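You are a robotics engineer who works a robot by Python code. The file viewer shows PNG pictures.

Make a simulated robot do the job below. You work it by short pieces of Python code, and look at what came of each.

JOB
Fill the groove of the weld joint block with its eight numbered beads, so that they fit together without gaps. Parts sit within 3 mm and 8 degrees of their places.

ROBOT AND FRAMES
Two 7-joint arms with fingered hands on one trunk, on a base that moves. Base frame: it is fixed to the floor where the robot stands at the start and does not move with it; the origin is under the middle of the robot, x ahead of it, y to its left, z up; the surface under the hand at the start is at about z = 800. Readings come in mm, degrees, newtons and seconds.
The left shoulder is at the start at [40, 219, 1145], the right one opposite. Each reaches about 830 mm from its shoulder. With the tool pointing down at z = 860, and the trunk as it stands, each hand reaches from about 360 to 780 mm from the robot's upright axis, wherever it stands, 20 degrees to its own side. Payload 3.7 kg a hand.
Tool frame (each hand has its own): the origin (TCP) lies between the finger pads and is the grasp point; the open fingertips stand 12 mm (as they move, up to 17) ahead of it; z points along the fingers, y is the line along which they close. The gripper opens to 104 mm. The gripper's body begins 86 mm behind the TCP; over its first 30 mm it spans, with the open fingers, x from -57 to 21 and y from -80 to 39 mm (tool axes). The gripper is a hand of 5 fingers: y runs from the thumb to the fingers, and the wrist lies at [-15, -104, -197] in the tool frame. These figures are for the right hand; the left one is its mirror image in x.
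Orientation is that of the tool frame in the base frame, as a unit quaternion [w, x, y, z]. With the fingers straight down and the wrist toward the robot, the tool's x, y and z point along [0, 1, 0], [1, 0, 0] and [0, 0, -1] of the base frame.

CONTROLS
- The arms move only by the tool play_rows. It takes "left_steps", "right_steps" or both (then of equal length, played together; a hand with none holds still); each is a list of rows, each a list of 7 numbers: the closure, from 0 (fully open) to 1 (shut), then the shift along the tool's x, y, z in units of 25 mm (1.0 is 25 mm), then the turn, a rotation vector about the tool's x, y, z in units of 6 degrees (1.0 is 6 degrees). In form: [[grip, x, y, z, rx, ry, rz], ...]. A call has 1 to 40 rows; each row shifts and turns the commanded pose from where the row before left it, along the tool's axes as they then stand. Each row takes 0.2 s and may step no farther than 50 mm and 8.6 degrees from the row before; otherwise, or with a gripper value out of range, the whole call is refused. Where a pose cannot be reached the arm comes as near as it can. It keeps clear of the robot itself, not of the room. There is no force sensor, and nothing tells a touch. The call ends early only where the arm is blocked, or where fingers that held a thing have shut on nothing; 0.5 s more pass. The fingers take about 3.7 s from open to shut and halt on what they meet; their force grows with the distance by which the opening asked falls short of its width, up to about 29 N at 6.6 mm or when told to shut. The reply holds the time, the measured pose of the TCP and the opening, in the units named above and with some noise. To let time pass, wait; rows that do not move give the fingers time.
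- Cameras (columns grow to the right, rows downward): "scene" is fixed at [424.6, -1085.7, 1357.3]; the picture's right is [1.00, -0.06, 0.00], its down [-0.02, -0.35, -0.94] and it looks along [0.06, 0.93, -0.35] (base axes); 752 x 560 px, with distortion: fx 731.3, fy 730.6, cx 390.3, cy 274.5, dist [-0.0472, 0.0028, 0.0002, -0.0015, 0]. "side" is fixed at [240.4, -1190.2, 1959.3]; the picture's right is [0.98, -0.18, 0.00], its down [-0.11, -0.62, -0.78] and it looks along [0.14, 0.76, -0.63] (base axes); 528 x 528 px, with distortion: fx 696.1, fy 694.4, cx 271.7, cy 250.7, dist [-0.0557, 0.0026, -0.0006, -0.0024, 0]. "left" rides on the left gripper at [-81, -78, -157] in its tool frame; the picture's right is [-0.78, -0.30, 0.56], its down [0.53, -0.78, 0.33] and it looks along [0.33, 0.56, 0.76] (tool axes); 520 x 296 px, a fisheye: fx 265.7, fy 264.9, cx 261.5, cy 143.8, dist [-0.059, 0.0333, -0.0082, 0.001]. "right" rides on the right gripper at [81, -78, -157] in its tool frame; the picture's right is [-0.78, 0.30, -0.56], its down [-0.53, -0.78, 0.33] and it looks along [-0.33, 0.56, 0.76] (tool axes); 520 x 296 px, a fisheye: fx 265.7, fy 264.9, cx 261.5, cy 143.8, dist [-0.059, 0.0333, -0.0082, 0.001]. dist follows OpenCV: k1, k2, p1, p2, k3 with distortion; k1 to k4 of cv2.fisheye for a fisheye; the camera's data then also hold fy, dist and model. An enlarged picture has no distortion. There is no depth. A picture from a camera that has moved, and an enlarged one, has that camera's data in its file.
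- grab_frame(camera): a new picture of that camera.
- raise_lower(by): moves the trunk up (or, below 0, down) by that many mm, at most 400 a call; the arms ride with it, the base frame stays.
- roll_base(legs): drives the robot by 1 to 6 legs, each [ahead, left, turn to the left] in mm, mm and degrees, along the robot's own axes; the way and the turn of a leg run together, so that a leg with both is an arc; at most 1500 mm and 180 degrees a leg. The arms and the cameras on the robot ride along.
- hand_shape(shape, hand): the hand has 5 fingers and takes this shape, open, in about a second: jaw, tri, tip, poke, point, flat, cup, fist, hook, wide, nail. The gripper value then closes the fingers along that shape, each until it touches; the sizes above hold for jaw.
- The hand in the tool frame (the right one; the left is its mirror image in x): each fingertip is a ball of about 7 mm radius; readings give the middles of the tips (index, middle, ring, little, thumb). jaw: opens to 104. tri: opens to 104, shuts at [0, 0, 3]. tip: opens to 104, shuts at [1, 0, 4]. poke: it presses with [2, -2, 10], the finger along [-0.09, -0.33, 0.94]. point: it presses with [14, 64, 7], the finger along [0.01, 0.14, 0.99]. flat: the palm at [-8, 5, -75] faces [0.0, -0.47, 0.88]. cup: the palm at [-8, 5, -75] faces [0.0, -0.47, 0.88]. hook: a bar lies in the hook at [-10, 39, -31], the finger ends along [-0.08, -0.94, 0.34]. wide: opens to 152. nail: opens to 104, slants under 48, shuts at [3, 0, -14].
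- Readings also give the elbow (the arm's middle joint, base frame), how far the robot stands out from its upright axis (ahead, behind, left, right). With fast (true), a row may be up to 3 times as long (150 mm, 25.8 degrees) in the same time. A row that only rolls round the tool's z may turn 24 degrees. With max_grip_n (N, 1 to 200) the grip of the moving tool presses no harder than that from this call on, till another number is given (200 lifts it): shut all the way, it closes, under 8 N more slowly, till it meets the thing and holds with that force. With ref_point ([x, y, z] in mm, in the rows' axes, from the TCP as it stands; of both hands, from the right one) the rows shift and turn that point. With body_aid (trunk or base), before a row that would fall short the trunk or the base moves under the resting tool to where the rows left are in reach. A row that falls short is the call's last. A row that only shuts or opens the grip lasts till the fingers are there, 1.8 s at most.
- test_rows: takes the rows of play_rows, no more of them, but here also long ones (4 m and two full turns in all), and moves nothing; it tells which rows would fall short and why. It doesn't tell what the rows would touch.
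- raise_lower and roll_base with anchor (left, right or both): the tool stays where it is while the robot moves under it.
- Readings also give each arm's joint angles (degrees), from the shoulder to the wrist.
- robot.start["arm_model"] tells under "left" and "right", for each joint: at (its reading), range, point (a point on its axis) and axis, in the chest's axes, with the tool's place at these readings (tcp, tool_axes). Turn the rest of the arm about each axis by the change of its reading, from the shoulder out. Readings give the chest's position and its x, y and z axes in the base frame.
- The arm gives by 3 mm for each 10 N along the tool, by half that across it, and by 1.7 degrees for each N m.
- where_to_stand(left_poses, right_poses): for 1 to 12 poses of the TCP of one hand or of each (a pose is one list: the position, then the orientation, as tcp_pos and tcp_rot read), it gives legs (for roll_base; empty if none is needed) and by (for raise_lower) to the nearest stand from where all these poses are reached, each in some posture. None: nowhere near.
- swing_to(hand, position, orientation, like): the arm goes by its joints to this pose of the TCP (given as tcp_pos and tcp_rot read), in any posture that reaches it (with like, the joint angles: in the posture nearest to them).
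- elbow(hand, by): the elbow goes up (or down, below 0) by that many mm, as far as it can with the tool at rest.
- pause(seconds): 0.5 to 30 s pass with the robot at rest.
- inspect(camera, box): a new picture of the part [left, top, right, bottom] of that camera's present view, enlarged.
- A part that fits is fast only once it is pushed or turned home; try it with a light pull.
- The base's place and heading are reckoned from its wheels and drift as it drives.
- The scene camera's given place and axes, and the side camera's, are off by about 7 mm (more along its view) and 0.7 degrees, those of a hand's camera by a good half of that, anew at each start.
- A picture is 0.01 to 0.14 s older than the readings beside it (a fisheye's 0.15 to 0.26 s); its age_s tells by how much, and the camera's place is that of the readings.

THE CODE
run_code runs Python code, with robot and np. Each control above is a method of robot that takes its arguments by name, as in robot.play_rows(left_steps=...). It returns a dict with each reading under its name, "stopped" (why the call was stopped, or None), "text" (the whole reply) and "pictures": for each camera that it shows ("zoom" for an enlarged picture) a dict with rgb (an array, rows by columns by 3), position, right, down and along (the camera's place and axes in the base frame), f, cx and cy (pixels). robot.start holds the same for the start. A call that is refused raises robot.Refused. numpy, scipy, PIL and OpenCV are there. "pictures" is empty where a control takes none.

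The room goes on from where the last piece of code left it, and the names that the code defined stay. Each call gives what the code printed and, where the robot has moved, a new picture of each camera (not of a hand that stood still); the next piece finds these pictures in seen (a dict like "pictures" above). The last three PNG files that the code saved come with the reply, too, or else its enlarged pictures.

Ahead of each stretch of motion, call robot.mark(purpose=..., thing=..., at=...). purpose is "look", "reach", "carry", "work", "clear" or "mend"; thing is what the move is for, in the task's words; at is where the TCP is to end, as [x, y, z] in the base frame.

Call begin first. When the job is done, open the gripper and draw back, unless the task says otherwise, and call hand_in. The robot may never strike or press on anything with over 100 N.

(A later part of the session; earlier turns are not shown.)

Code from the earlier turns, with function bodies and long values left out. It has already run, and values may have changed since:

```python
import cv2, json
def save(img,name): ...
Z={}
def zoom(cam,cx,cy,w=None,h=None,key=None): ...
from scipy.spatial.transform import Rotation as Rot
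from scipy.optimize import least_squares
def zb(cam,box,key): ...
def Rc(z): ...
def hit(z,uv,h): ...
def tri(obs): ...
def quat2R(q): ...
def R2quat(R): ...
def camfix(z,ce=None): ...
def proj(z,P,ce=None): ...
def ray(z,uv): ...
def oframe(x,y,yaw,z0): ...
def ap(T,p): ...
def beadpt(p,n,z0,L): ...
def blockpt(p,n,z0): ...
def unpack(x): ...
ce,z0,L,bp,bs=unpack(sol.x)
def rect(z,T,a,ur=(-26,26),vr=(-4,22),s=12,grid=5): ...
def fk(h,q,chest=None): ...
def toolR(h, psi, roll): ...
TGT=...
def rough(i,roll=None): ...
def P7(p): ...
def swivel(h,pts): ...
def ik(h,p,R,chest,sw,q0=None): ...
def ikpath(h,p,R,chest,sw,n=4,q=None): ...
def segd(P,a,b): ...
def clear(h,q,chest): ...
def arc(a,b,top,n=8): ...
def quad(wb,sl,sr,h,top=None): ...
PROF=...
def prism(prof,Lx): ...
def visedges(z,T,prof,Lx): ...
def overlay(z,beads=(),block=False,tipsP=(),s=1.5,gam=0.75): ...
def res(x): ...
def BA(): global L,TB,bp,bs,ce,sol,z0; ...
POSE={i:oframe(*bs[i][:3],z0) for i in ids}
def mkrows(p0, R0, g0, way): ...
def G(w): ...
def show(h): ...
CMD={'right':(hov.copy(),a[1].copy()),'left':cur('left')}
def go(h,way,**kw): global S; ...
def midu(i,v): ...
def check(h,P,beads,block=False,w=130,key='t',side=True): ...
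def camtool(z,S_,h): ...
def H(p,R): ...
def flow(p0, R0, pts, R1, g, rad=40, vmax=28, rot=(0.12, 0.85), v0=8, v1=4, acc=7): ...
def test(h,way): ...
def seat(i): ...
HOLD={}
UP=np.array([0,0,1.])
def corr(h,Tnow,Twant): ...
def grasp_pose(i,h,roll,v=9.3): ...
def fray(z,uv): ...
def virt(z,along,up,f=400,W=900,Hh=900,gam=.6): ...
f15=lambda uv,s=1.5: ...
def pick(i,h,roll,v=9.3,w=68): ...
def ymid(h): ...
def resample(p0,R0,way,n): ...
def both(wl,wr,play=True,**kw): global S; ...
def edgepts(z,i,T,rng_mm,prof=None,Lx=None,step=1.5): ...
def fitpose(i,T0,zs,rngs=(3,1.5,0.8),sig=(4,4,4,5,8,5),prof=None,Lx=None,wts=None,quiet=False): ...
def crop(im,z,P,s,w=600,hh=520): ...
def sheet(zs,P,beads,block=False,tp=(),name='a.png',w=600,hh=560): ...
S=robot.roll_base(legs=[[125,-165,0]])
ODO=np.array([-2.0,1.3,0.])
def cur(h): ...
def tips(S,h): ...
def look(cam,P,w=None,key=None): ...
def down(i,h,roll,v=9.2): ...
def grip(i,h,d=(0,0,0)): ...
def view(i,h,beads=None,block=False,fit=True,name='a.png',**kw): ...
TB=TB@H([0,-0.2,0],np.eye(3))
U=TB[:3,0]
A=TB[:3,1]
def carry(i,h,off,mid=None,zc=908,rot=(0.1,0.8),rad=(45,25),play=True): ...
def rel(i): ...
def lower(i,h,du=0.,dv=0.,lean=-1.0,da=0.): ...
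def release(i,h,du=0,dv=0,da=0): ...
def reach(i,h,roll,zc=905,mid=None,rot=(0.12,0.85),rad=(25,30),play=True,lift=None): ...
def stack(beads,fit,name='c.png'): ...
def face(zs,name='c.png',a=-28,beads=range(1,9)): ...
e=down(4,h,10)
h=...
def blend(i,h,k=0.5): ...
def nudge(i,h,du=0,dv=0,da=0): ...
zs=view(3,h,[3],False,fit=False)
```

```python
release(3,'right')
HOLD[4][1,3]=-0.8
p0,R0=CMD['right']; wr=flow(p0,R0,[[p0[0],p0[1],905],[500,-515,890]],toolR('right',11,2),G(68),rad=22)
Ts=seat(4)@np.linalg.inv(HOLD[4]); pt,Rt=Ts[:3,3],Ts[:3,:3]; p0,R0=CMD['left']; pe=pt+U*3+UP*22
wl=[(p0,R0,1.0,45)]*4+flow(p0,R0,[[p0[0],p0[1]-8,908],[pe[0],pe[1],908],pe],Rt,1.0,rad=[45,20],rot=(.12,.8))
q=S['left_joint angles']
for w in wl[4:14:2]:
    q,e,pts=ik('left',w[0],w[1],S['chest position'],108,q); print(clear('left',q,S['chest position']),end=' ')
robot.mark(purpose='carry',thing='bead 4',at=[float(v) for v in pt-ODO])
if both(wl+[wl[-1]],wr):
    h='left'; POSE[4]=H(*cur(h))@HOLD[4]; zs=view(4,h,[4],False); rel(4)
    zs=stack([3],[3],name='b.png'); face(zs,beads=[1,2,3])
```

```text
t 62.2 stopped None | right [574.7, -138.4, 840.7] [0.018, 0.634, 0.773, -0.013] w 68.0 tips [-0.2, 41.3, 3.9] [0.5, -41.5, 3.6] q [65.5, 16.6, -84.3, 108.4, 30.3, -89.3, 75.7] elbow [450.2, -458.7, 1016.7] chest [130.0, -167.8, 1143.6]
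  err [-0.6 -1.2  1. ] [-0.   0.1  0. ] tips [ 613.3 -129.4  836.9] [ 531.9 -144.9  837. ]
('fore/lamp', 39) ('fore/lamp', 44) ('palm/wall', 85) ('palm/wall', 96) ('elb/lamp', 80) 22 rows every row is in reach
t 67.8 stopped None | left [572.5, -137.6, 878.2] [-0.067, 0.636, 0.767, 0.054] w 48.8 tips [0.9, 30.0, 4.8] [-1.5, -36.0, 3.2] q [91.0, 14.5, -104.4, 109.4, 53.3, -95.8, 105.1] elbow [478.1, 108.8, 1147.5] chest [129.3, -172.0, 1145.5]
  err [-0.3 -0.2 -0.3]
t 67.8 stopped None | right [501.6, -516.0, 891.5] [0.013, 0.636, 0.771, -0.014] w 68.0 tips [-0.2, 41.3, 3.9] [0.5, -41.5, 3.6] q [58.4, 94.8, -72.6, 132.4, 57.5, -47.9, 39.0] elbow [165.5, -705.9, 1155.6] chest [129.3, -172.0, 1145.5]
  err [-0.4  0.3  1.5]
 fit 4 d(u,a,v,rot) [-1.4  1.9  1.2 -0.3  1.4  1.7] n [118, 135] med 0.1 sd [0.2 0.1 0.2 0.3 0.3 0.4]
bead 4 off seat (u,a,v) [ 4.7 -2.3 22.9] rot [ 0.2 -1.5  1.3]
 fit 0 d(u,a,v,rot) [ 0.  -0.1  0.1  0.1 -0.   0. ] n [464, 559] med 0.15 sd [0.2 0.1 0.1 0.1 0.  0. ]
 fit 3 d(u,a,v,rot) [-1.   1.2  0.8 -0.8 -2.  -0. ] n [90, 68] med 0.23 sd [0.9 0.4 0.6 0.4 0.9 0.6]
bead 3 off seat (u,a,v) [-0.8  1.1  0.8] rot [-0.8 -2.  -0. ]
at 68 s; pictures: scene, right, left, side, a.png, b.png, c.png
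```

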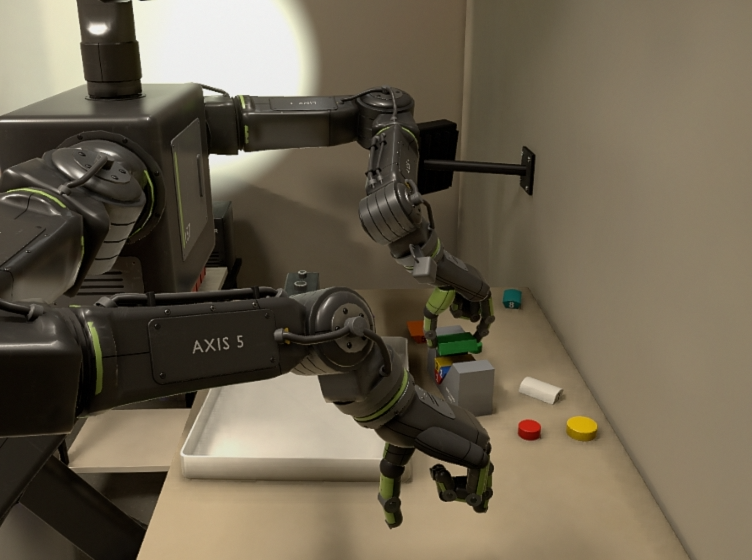

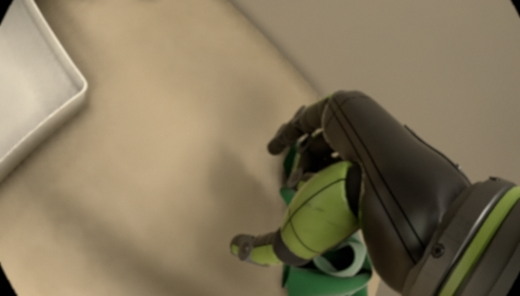

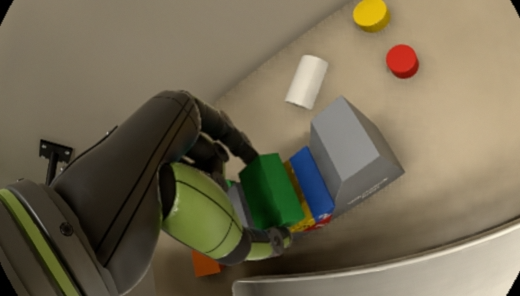

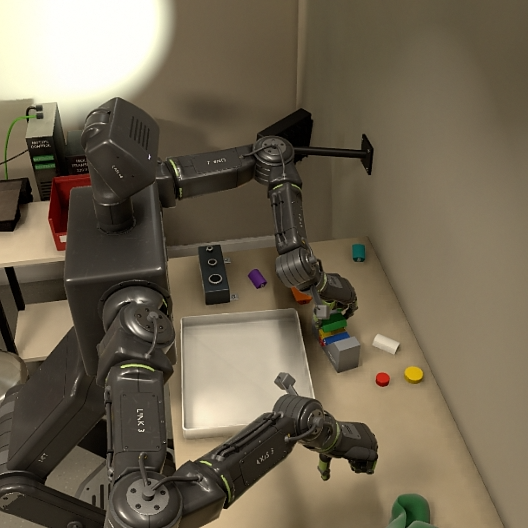

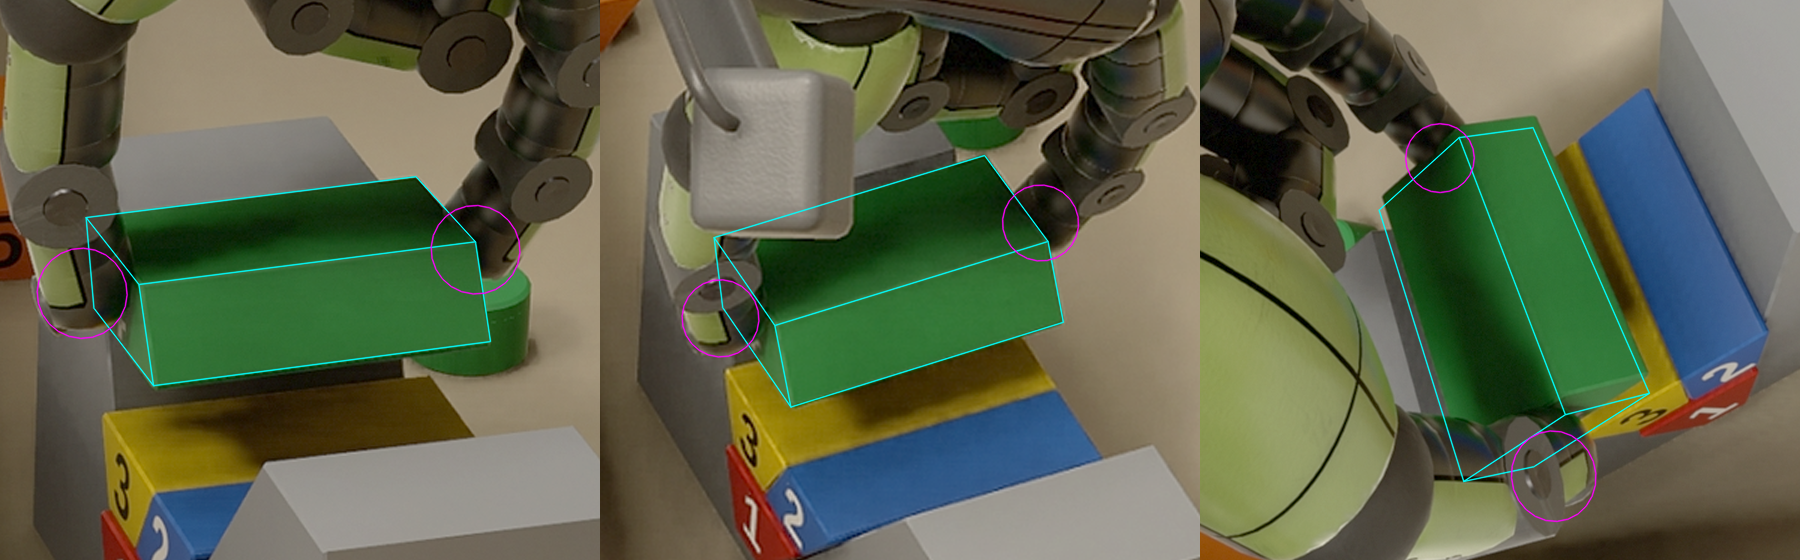

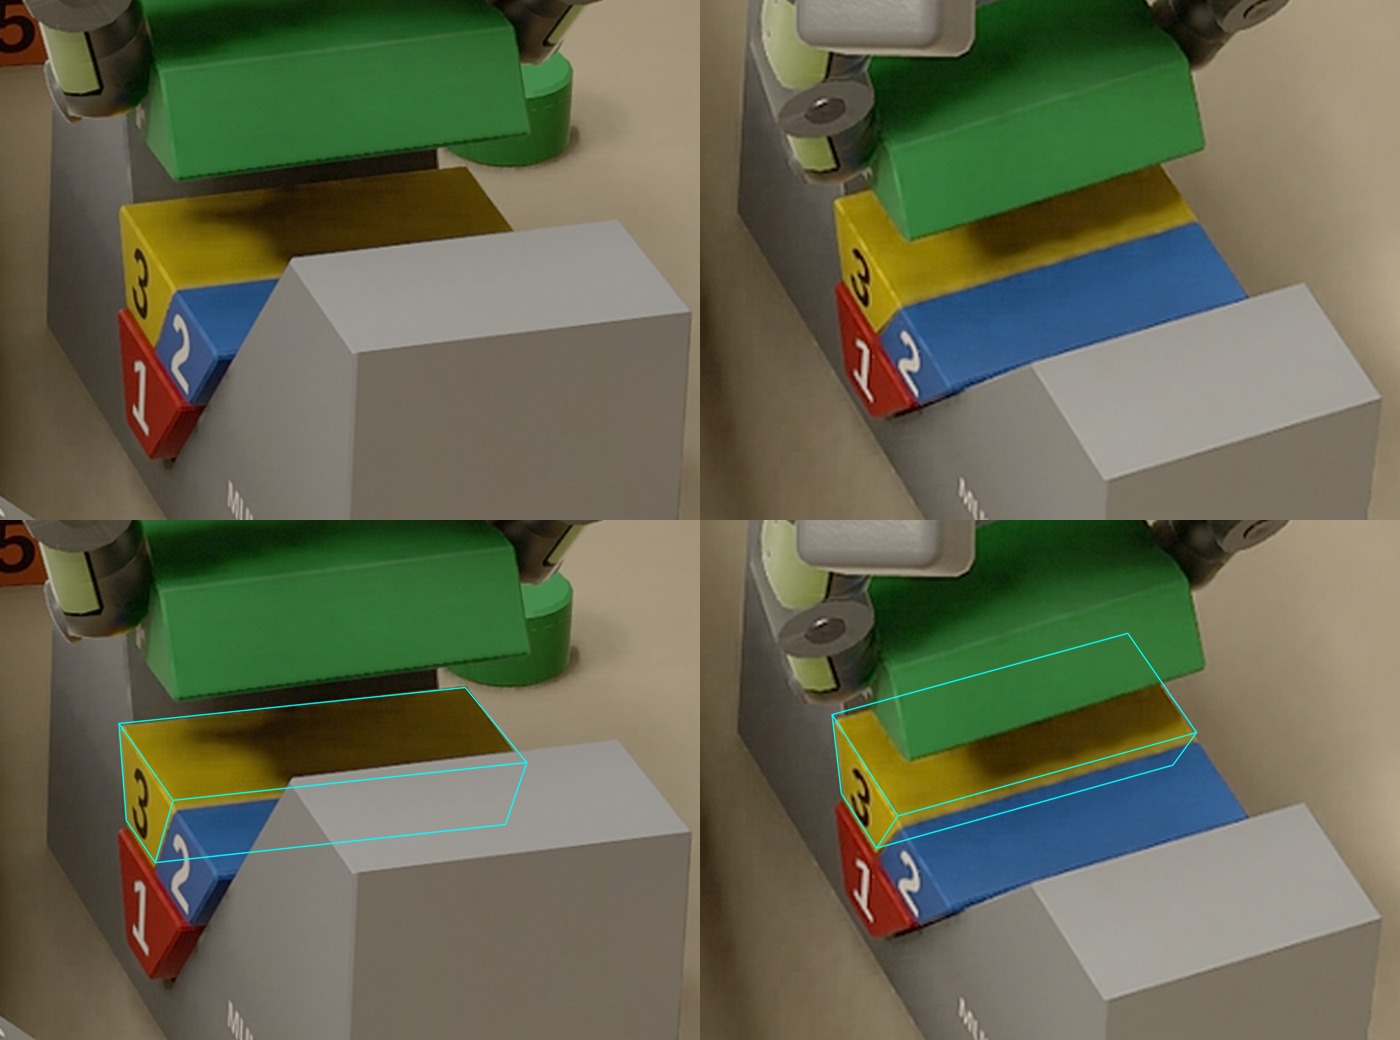

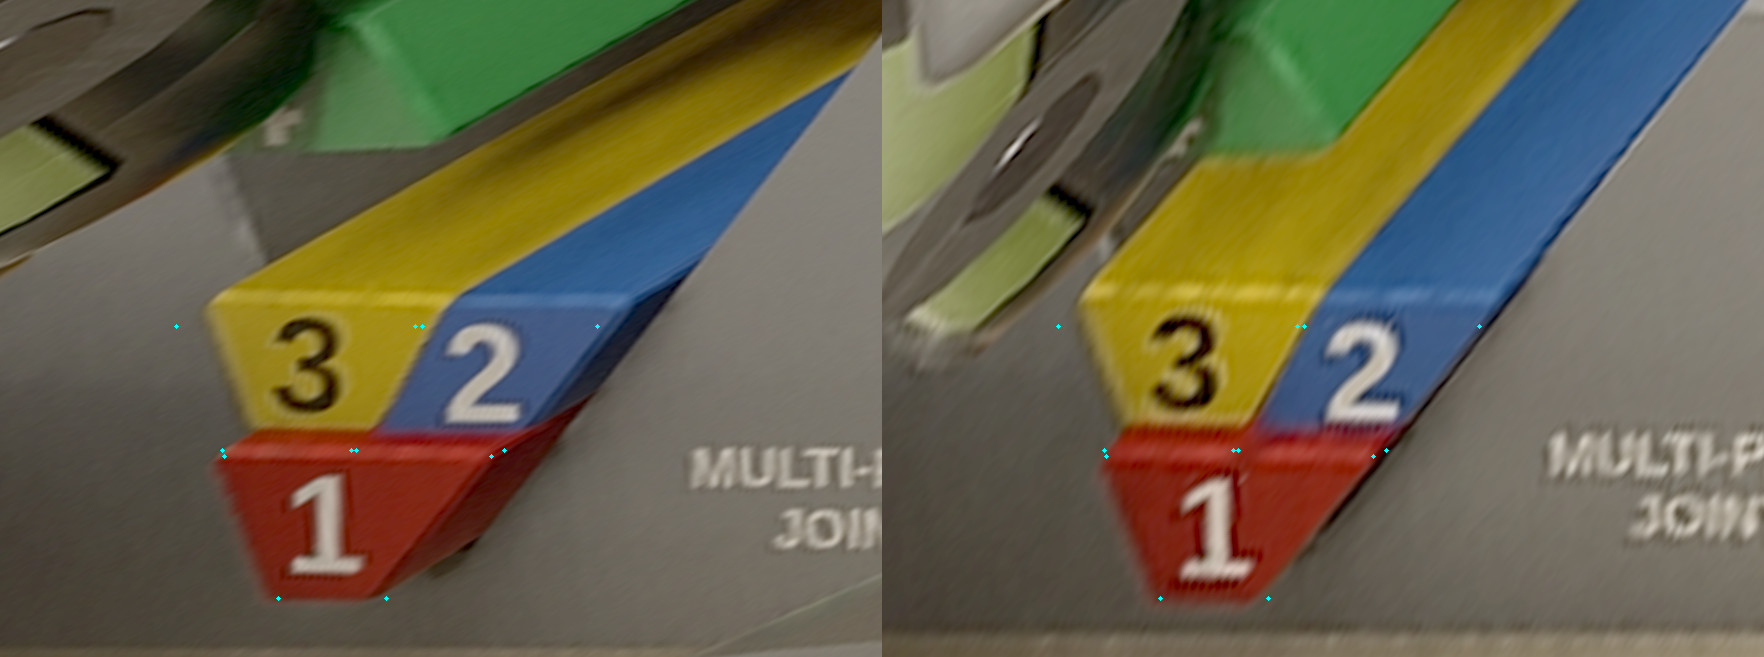

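```python
blend(4,h,0.7); lower(4,h,du=0.,dv=0.,lean=1.0)
zs=view(4,h,[4],False,rngs=(1.5,.8),sig=(1,1,1,1,2,1)); rel(4)
```

```text
t 69.1 stopped None | left [575.0, -134.5, 856.1] [-0.07, 0.638, 0.764, 0.061] w 49.2 tips [1.2, 28.8, 4.6] [0.9, -36.2, 2.5] q [88.9, 14.3, -106.4, 108.3, 50.4, -94.6, 104.9] elbow [474.6, 112.1, 1134.7] chest [127.8, -171.5, 1146.3]
  err [ 0.7 -1.9  0.7] [-0.3 -0.4 -0.1] tips [ 601.  -126.1  851.9] [ 537.1 -138.3  853.7]
bead 4 off seat (u,a,v) [1.9 0.8 0.8] rot [ 0.5 -0.3  0.4]
 fit 4 d(u,a,v,rot) [ 2.1  0.4  1.   0.7 -1.2 -0.3] n [93, 114] med 0.09 sd [0.3 0.2 0.3 0.4 0.5 0.4]
bead 4 off seat (u,a,v) [-0.3  0.3  1.7] rot [-0.2  1.   0.1]
at 69 s; pictures: scene, left, side, a.png
```

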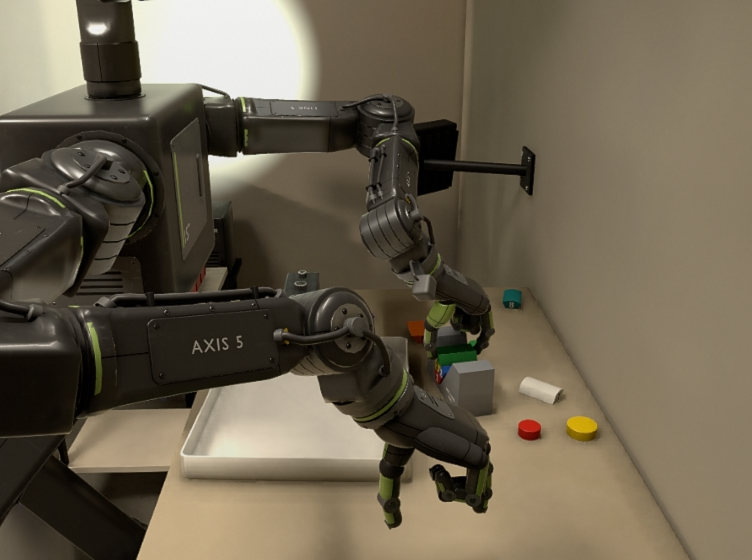

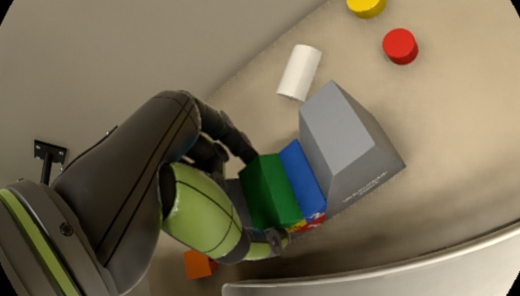

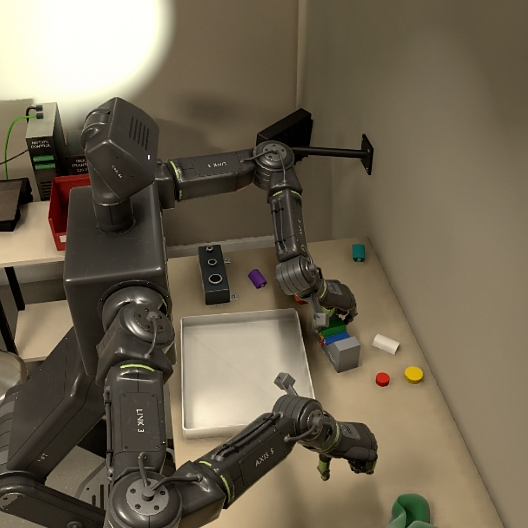

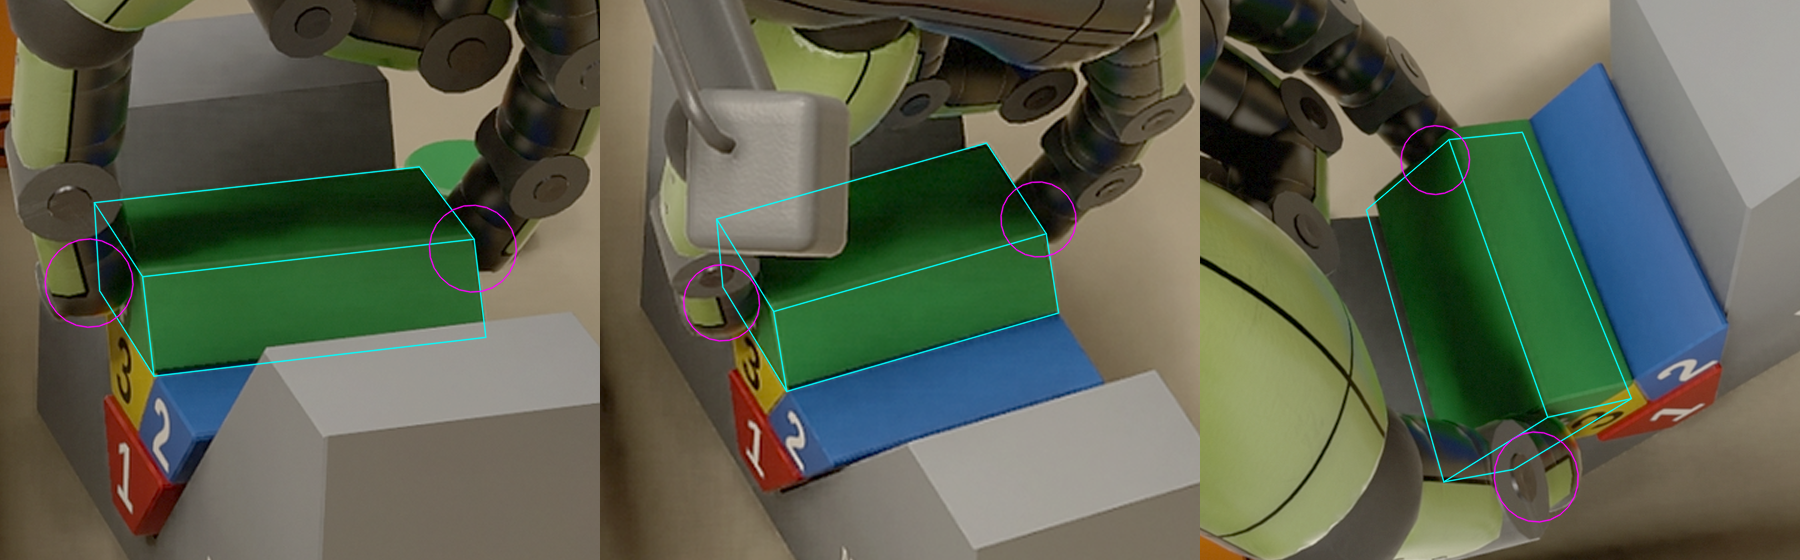

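```python
release(4,h,du=-0.1,dv=-1.2)
if reach(5,h,10,zc=900,rot=(0.1,0.8)):
    zs=stack([4],[4],name='a.png'); face(zs,beads=[1,2,3,4])
```

```text
t 69.4 stopped None | left [574.9, -134.5, 855.8] [-0.07, 0.638, 0.764, 0.06] w 49.2 tips [1.2, 28.8, 4.6] [0.9, -36.2, 2.5] q [88.8, 14.3, -106.4, 108.3, 50.3, -94.5, 105.0] elbow [480.3, 107.7, 1134.0] chest [127.7, -171.6, 1146.3]
  err [ 0.6 -2.   1.6] [-0.4 -0.3 -0. ] tips [ 600.9 -126.1  851.6] [ 537.  -138.3  853.4]
t 70.7 stopped None | left [574.1, -133.2, 853.3] [-0.071, 0.638, 0.764, 0.061] w 68.3 tips [-0.2, 41.3, 4.1] [0.0, -42.0, 2.9] q [88.5, 14.3, -106.8, 108.4, 50.1, -94.5, 105.2] elbow [480.0, 111.9, 1131.3] chest [128.2, -171.0, 1146.0]
  err [-0.2 -0.7 -0.9] [-0.2 -0.3 -0. ] tips [ 612.6 -124.   849.3] [ 530.7 -138.8  850.3]
20 rows: every row is in reach
swivel 45 ('elb/tab', 29)
swivel 100 ('elb/lamp', 61)
t 74.8 stopped None | left [537.5, 29.5, 830.3] [-0.001, 0.996, 0.036, 0.087] w 68.3 tips [-0.2, 41.3, 4.1] [0.0, -42.0, 2.9] q [97.2, 63.1, -122.0, 112.9, 109.3, -31.9, -57.3] elbow [327.7, 325.0, 1153.8] chest [128.5, -169.4, 1141.8]
  err [-0.6 -0.2 -0.9] [-0.2  0.  -0.1] tips [539.  -10.4 826.4] [533.   72.7 827.3]
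 fit 0 d(u,a,v,rot) [-0.  -0.   0.   0.2 -0.   0. ] n [506, 581] med 0.13 sd [0.1 0.1 0.1 0.1 0.  0. ]
 fit 4 d(u,a,v,rot) [-0.  -0.1  2.  -0.1 -0.7 -0.5] n [108, 173] med 0.06 sd [0.2 0.1 0.2 0.3 0.3 0.4]
bead 4 off seat (u,a,v) [-0.   0.1  2. ] rot [ 0.1  0.7 -0.5]
at 75 s; pictures: scene, left, side, b.png, a.png, c.png
```

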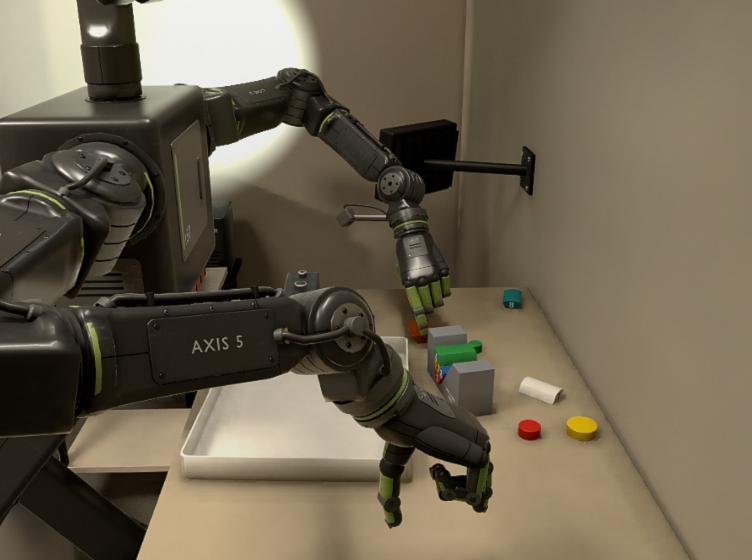

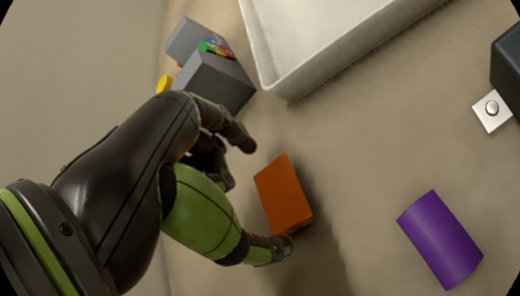

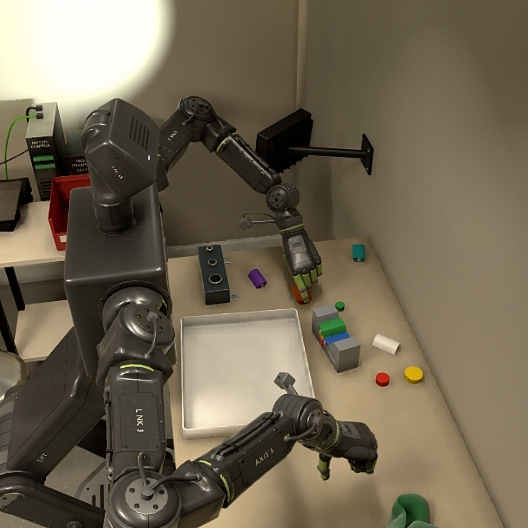

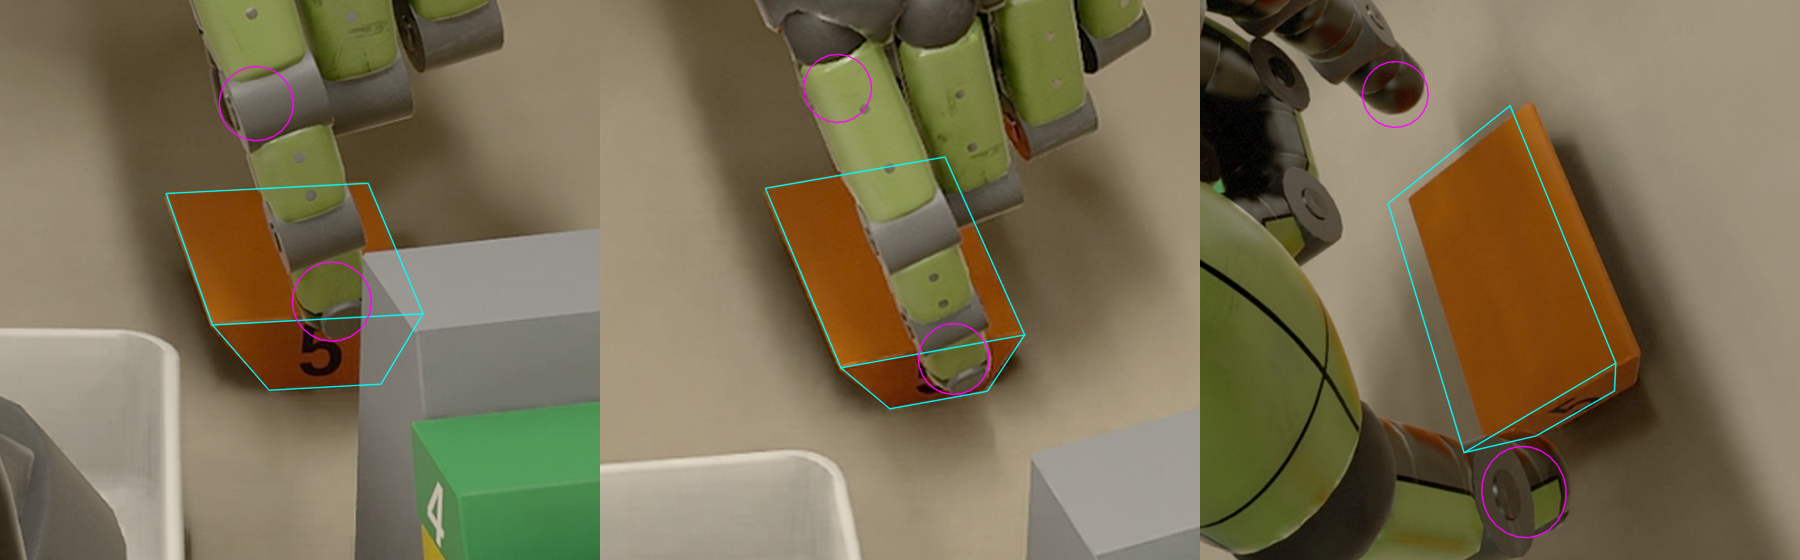

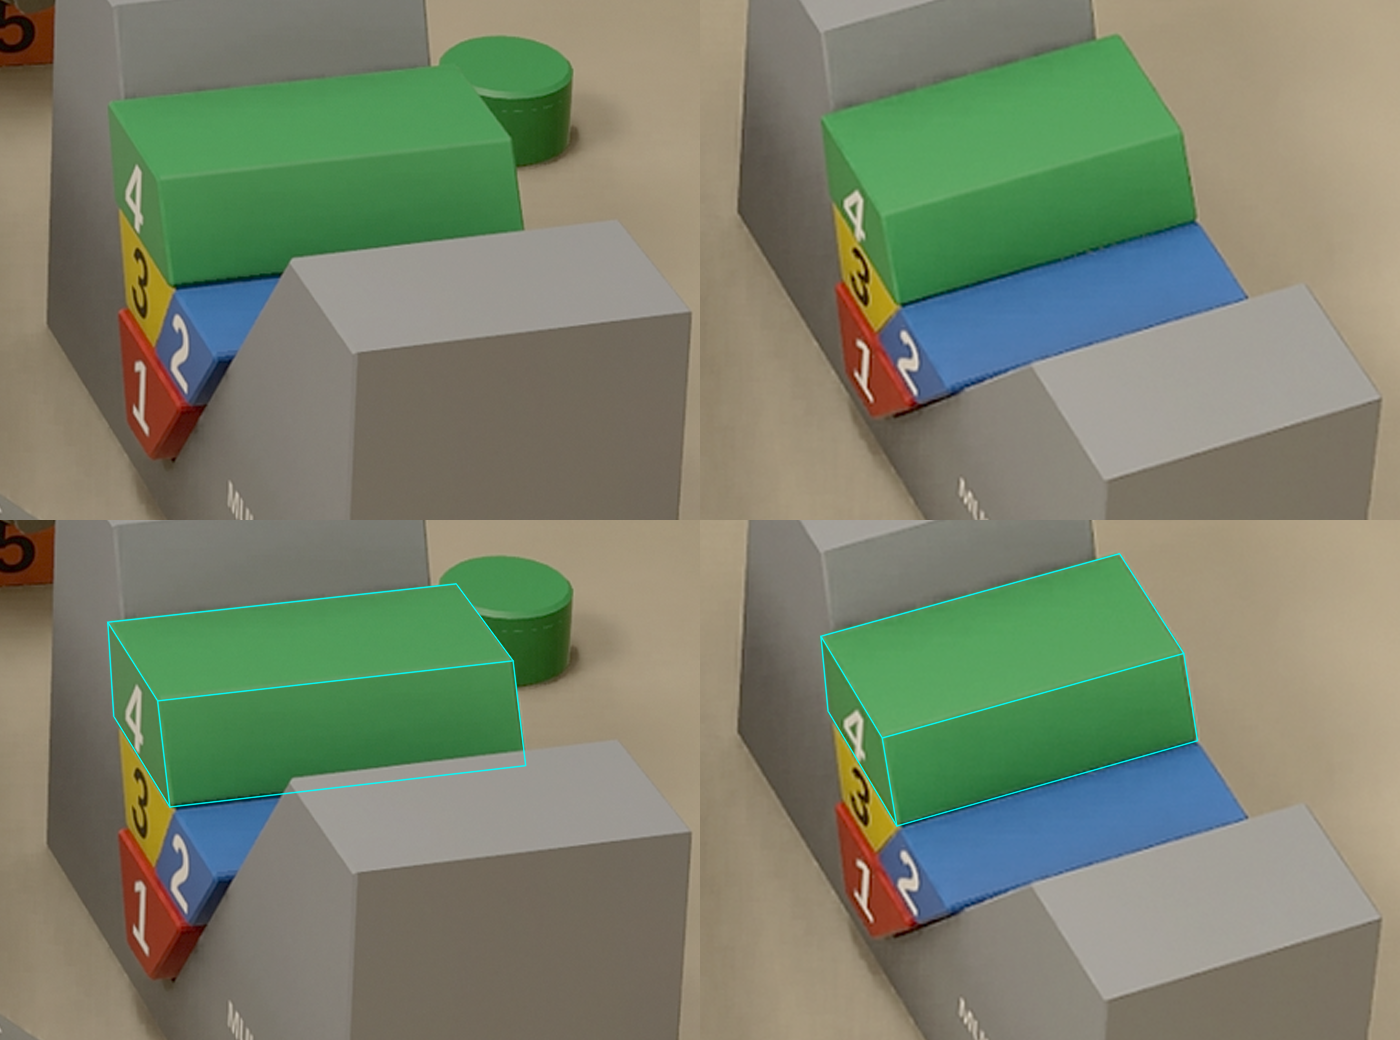

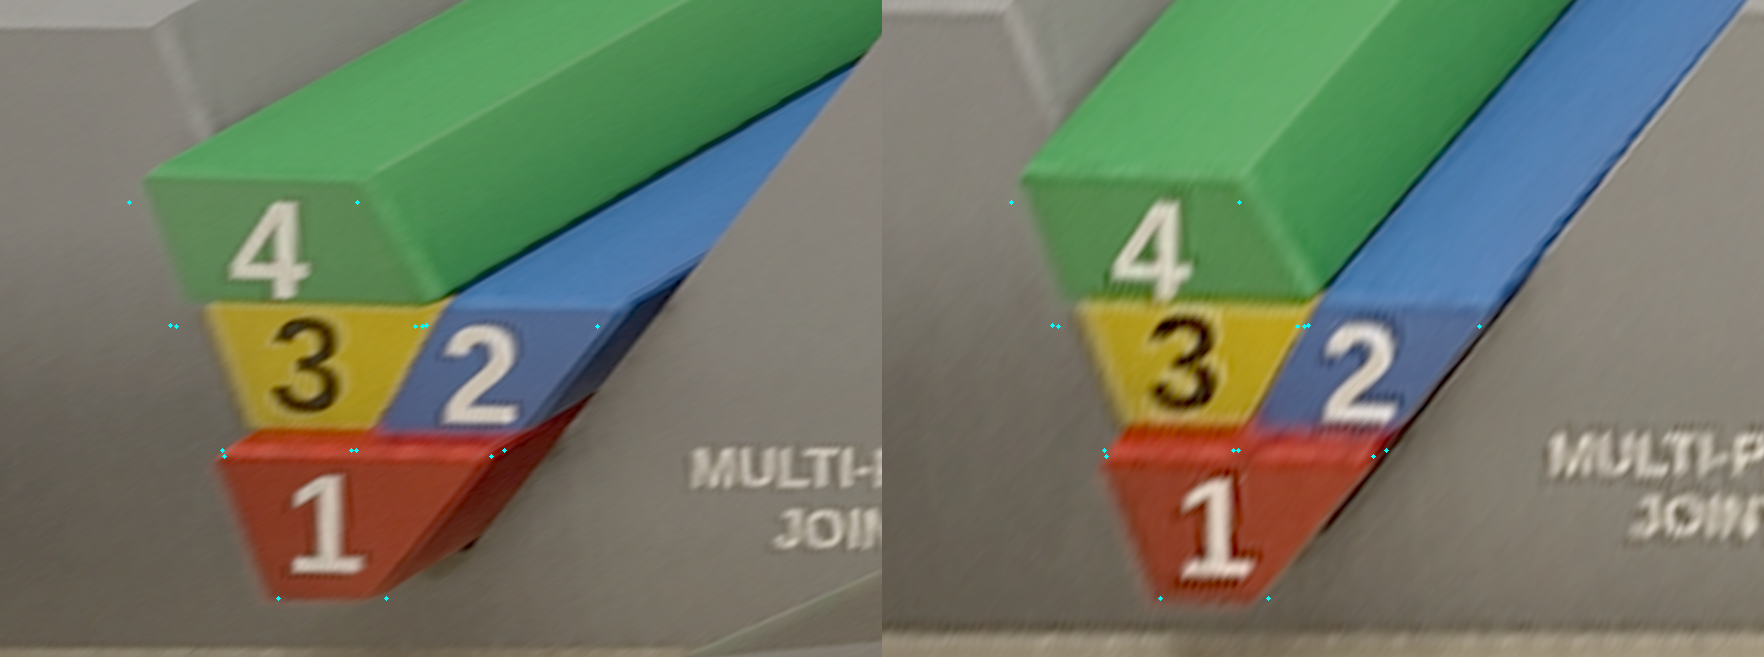

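```python
z=look('left',ap(TB,[-5,-28,35]),w=80)
save(overlay(z,[],False,s=1.8,gam=.6),'a.png'); face([z],beads=[1,2,3,4])
P=ap(TB,[-5,-28,35]); z=look('scene',P); z2=look('side',P)
save(np.hstack([crop(overlay(z,s=3.5,gam=.65),z,P,3.5,700,900),crop(overlay(z2,s=5,gam=.65),z2,P,5,700,900)]),'b.png')
for i in (6,7,8):
    P=POSE[i][:3,3]+UP*8; fitpose(i,POSE[i],[look('scene',P),look('side',P)],rngs=(1.5,.8))
```

```text
fit 6 d(u,a,v,rot) [-1.8 -2.9  3.1 -0.  -0.8  0.1] n [4, 126] med 0.12 sd [1.1 2.5 2.4 0.4 1.1 0.3]
 fit 7 d(u,a,v,rot) [-1. -0.  1. -1. -3. -1.] n [98, 101] med 0.08 sd [0.3 0.2 0.2 0.6 0.4 0.8]
 fit 8 d(u,a,v,rot) [-0.3  0.7 -0.5  0.4 -0.4 -0.1] n [140, 136] med 0.1 sd [0.1 0.4 0.3 0.2 0.5 0.2]
at 75 s; pictures: a.png, c.png, b.png
```

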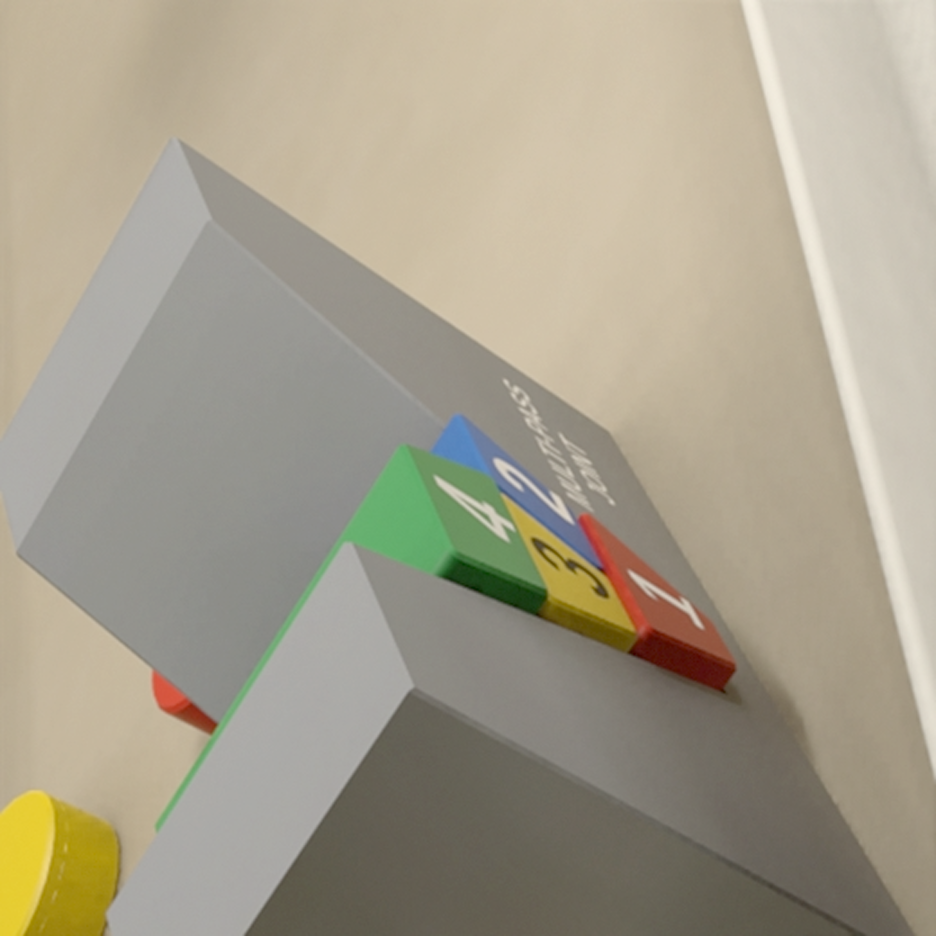

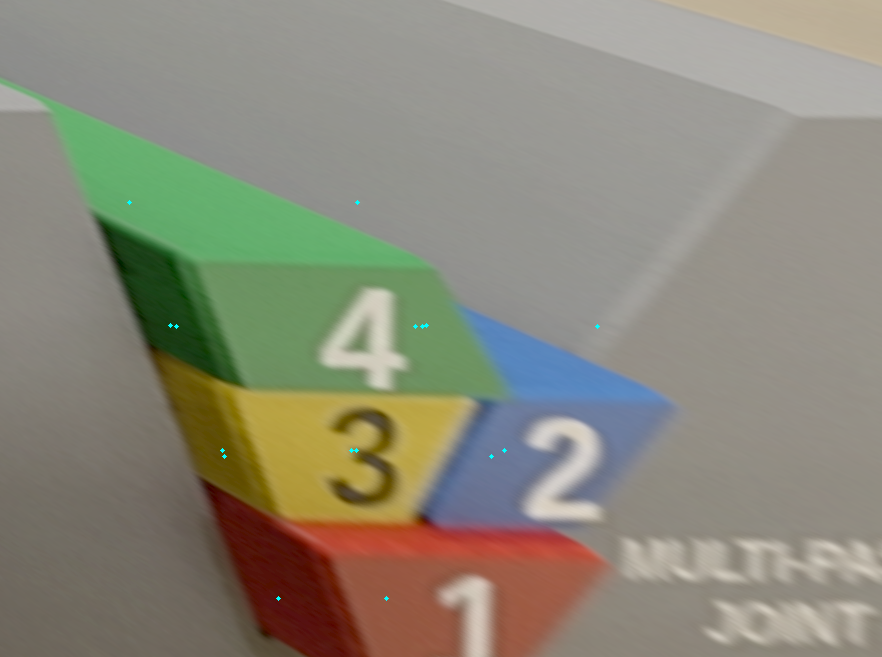

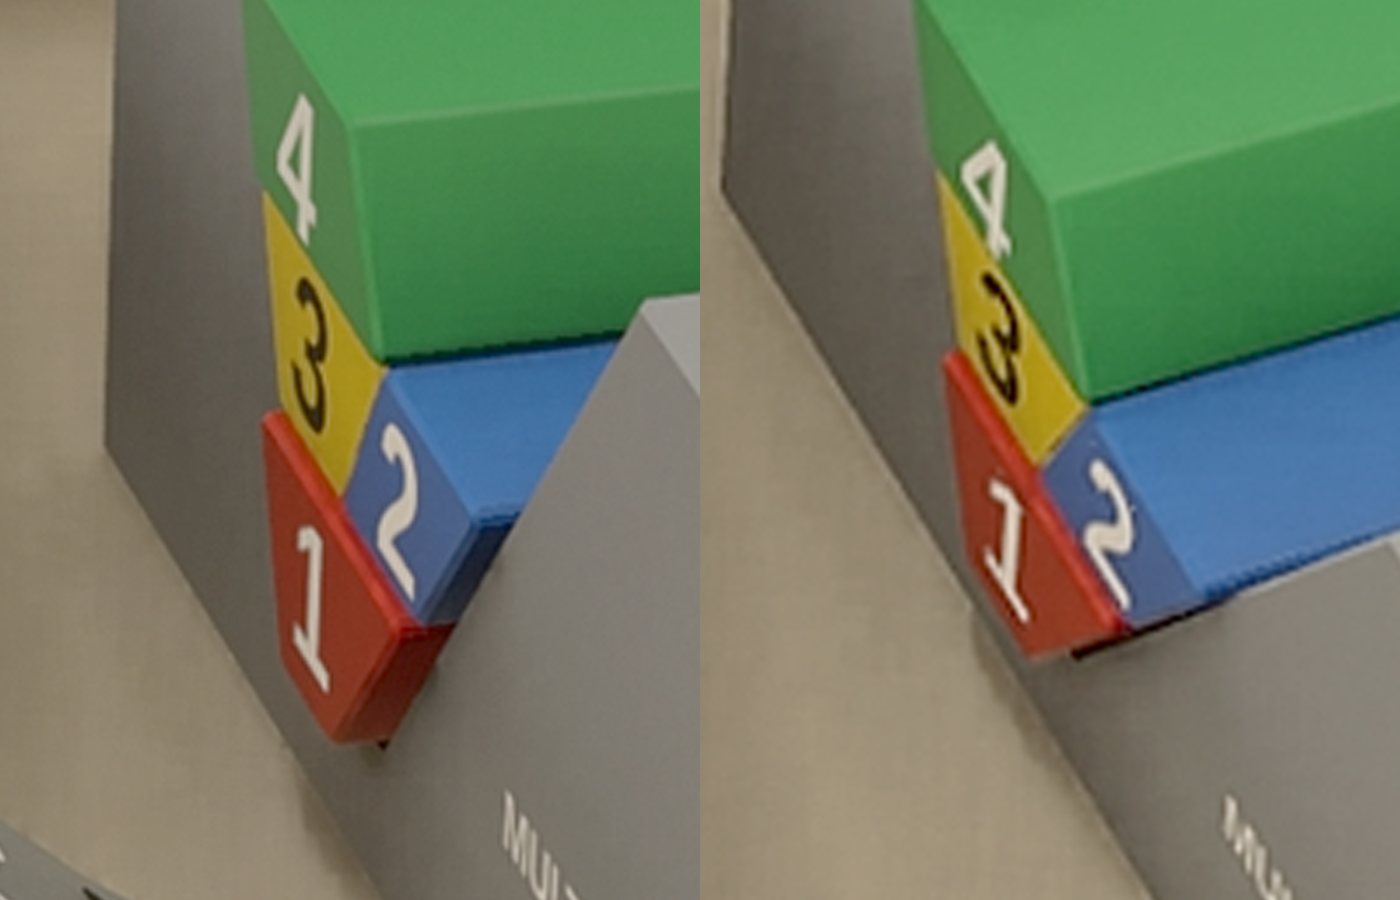

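```python
zl=look('left',ap(TB,[-5,-28,35]),w=80)
def register(z,pts):
    # shift/turn the camera so that known points land on the picked pixels
    z=dict(z); p0=np.array(z['position']); R0=Rc(z)
    def mk(x):
        R=Rot.from_rotvec(np.radians(x[3:])).as_matrix()@R0; z.update(position=p0+x[:3],right=R[0],down=R[1],along=R[2]); return z
    s=least_squares(lambda x:np.r_[np.concatenate([proj(mk(x),P)[0]-uv for P,uv in pts]),x/[5,5,5,1,1,1]],np.zeros(6)); print('reg',s.x,s.fun[:-6]); return mk(s.x)
zl=register(zl,[(blockpt(bp,n,z0),f15(uv,1.8)) for n,uv in {'ft-':(413,690),'fi-':(350,542),'ni-':(211,220),'ni+':(20,553),'nt-':(175,139),'ft+':(108,918),'nb-':(610,431)}.items()])
Z['zl']=zl; Z['zs']=z; Z['zd']=z2
P=ap(TB,[-5,-28,35])
def org(z,s,w=700,hh=900):
    c=(proj(z,P)[0]+.5)*s; return np.array([int(c[0]-w/2),int(c[1]-hh/2)])
os_,od_=org(z,3.5),org(z2,5)
for n,(l,s_,d_) in {'4TR':((407,446),(354,125),(1053,198)),'4BR':((497,485),(383,362),(1086,400)),'4BL':((548,598),(257,185),(933,160)),'2TR':((461,415),(478,523),(1200,598)),'1TL':((646,628),(264,422),(945,358)),'1TR':((592,514),(402,632),(1113,632)),'1BL':((735,668),(284,665),(962,562))}.items():
    Pt,e=tri([('zl',f15(l,1.8)),('zs',f15(np.array(s_)+os_,3.5)),('zd',f15(np.array(d_)-[700,0]+od_,5))]); print(n,ap(np.linalg.inv(TB),Pt),e)
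o,d=ray(zl,f15((725,692),1.8)); o=ap(np.linalg.inv(TB),o); d=TB[:3,:3].T@d; print('root far',o+d*(-17-o[0])/d[0])
for i in (1,2,3,4): POSE[i]=fitpose(i,seat(i)@H([0,0,1],np.eye(3)),[z,z2,zl],rngs=(1.5,.8),sig=(2,2,2,1,1,1)); rel(i)
save(overlay(zl,[1,2,3,4],True,s=1.8),'a.png')
```

```text
reg [-12.8  31.5  23.1  -0.5  -2.2   3.7] [-12.6 -17.7  -5.4  -8.4   8.3   3.7   4.1 -24.4  11.8   5.2  13.6  35.2 -20.6   6.3]
4TR [ -9.5 -27.4  56.6] [1.2, 0.6, 0.6]
4BR [ -2.8 -27.5  41.7] [2.3, 1.3, 1.1]
4BL [-30.5 -27.3  40.8] [1.9, 1.0, 1.0]
2TR [ 18.1 -27.6  41.3] [1.7, 1.0, 0.7]
1TL [-24.9 -28.8  25.2] [3.3, 1.7, 1.7]
1TR [  5.3 -28.9  25.2] [3.7, 2.1, 1.7]
1BL [-19.7 -29.2   8.5] [4.3, 2.6, 1.9]
root far [-17.  -28.9   3.5]
 fit 1 d(u,a,v,rot) [ 0.3 -0.8  0.3  0.4  3.1  0.6] n [49, 29, 9] med 0.11 sd [0.6 0.2 0.7 0.8 1.5 0.6]
bead 1 off seat (u,a,v) [-0.  -0.7  1.3] rot [0.4 3.1 0.6]
 fit 2 d(u,a,v,rot) [-0.5 -0.4  0.3  1.1  0.1  0.9] n [18, 90, 2] med 0.06 sd [0.4 0.3 0.4 0.7 0.5 0.7]
bead 2 off seat (u,a,v) [0.5 0.3 1.3] rot [-1.1 -0.1  0.9]
 fit 3 d(u,a,v,rot) [2.1 0.2 1.1 1.6 0.  0.2] n [20, 20, 6] med 0.09 sd [0.7 0.2 0.9 2.1 1.  1.1]
bead 3 off seat (u,a,v) [2.1 0.4 2.1] rot [1.6 0.  0.2]
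 fit 4 d(u,a,v,rot) [-0.2 -0.1  1.1 -0.1 -0.8 -0.6] n [108, 172, 7] med 0.07 sd [0.2 0.1 0.1 0.3 0.3 0.4]
bead 4 off seat (u,a,v) [0.1 0.1 2.1] rot [ 0.1  0.8 -0.6]
at 75 s; pictures: a.png
```

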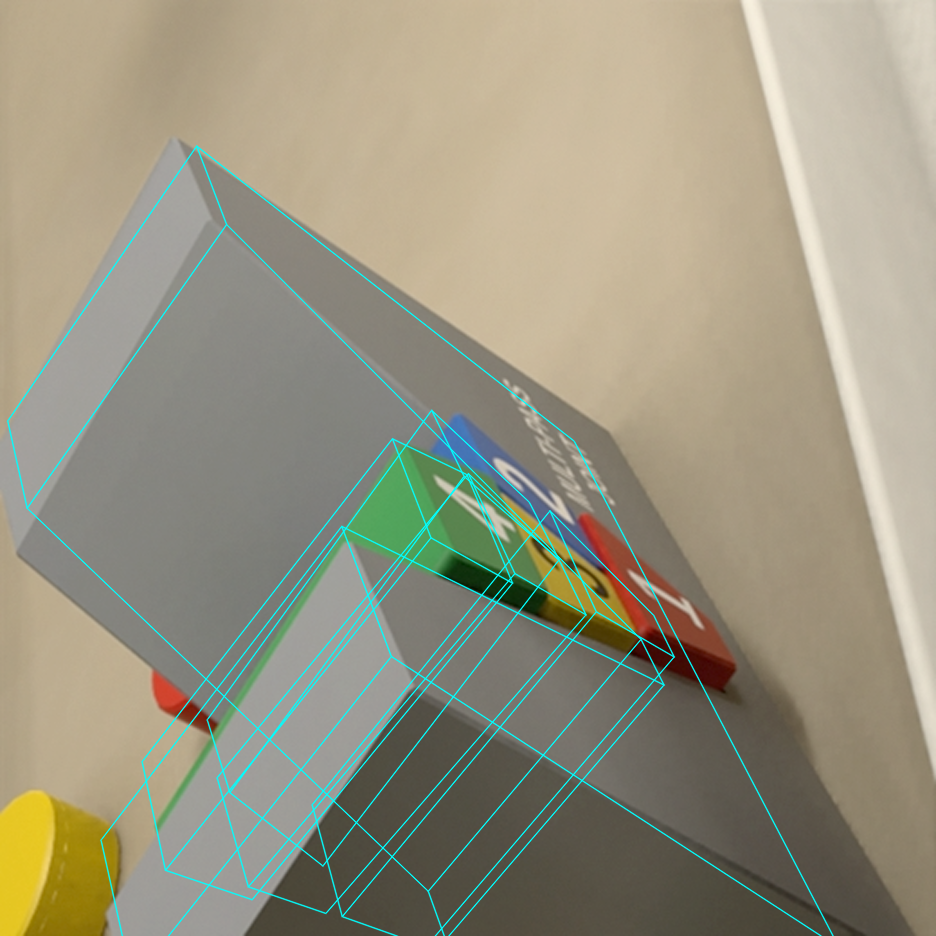

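```python
zl=look('left',ap(TB,[-5,-28,35]),w=80)
zl=register(zl,[(blockpt(bp,n,z0),f15(uv,1.8)) for n,uv in {'ft-':(413,690),'fi-':(350,542),'ni-':(211,220),'ni+':(20,553),'nt-':(175,139),'fi+':(108,918),'nb-':(610,431)}.items()])
Z['zl']=zl
for n,(l,s_,d_) in {'4TR':((407,446),(354,125),(1053,198)),'4BR':((497,485),(383,362),(1086,400)),'4BL':((548,598),(257,185),(933,160)),'2TR':((461,415),(478,523),(1200,598)),'1TL':((646,628),(264,422),(945,358)),'1TR':((592,514),(402,632),(1113,632)),'1BL':((735,668),(284,665),(962,562))}.items():
    Pt,e=tri([('zl',f15(l,1.8)),('zs',f15(np.array(s_)+os_,3.5)),('zd',f15(np.array(d_)-[700,0]+od_,5))]); print(n,ap(np.linalg.inv(TB),Pt),e)
o,d=ray(zl,f15((725,692),1.8)); o=ap(np.linalg.inv(TB),o); d=TB[:3,:3].T@d; print('root far',o+d*(-17-o[0])/d[0])
Pt,e=tri([('zs',f15(np.array((385,750))+os_,3.5)),('zd',f15(np.array((1075,661))-[700,0]+od_,5))]); print('root near',ap(np.linalg.inv(TB),Pt),e)
for i in (1,2,3,4): POSE[i]=fitpose(i,seat(i)@H([0,0,1],np.eye(3)),[z,z2,zl],rngs=(1.5,.8),sig=(2,2,2,1,1,1)); rel(i)
save(overlay(zl,[1,2,3,4],True,s=1.8),'a.png')
```

```text
reg [1.5 0.7 3.9 0.  0.4 0.1] [-0.3 -0.1 -0.3  0.6 -0.4 -0.2 -0.7  0.2  0.1 -0.6  1.1 -0.5  0.5  0.8]
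4TR [ -8.9 -27.2  57.4] [0.2, 0.1, 0.1]
4BR [ -1.8 -27.   43.1] [0.2, 0.2, 0.1]
4BL [-28.4 -27.1  43.1] [0.6, 0.4, 0.2]
2TR [ 18.6 -27.   42.1] [0.1, 0.0, 0.2]
1TL [-22.3 -28.1  28.1] [0.5, 0.3, 0.2]
1TR [  6.7 -28.   27.2] [0.3, 0.3, 0.1]
1BL [-16.6 -28.2  12.1] [0.6, 0.1, 0.6]
root far [-17.  -24.6  11.8]
root near [ -4.6 -24.9  11.7] [0.0, 0.0]
 fit 1 d(u,a,v,rot) [-0.1 -0.6 -0.2  0.3  2.1  0.5] n [49, 27, 7] med 0.1 sd [0.5 0.1 0.4 0.7 1.3 0.7]
bead 1 off seat (u,a,v) [-0.3 -0.5  0.8] rot [0.3 2.1 0.5]
 fit 2 d(u,a,v,rot) [-0.1 -0.7 -0.1  1.2 -0.1  0.9] n [19, 91, 5] med 0.09 sd [0.5 0.3 0.6 0.7 0.6 0.6]
bead 2 off seat (u,a,v) [0.1 0.5 0.9] rot [-1.2  0.1  0.9]
 fit 3 d(u,a,v,rot) [0.2 1.  0.4 3.3 0.2 0.5] n [19, 22, 32] med 0.2 sd [0.6 0.2 0.7 1.8 1.2 1. ]
bead 3 off seat (u,a,v) [0.1 1.4 1.4] rot [3.3 0.2 0.5]
 fit 4 d(u,a,v,rot) [-0.3 -0.1  1.2 -0.  -0.7 -0.5] n [109, 173, 11] med 0.08 sd [0.2 0.1 0.1 0.3 0.3 0.4]
bead 4 off seat (u,a,v) [0.2 0.1 2.2] rot [ 0.   0.7 -0.5]
at 75 s; pictures: a.png
```

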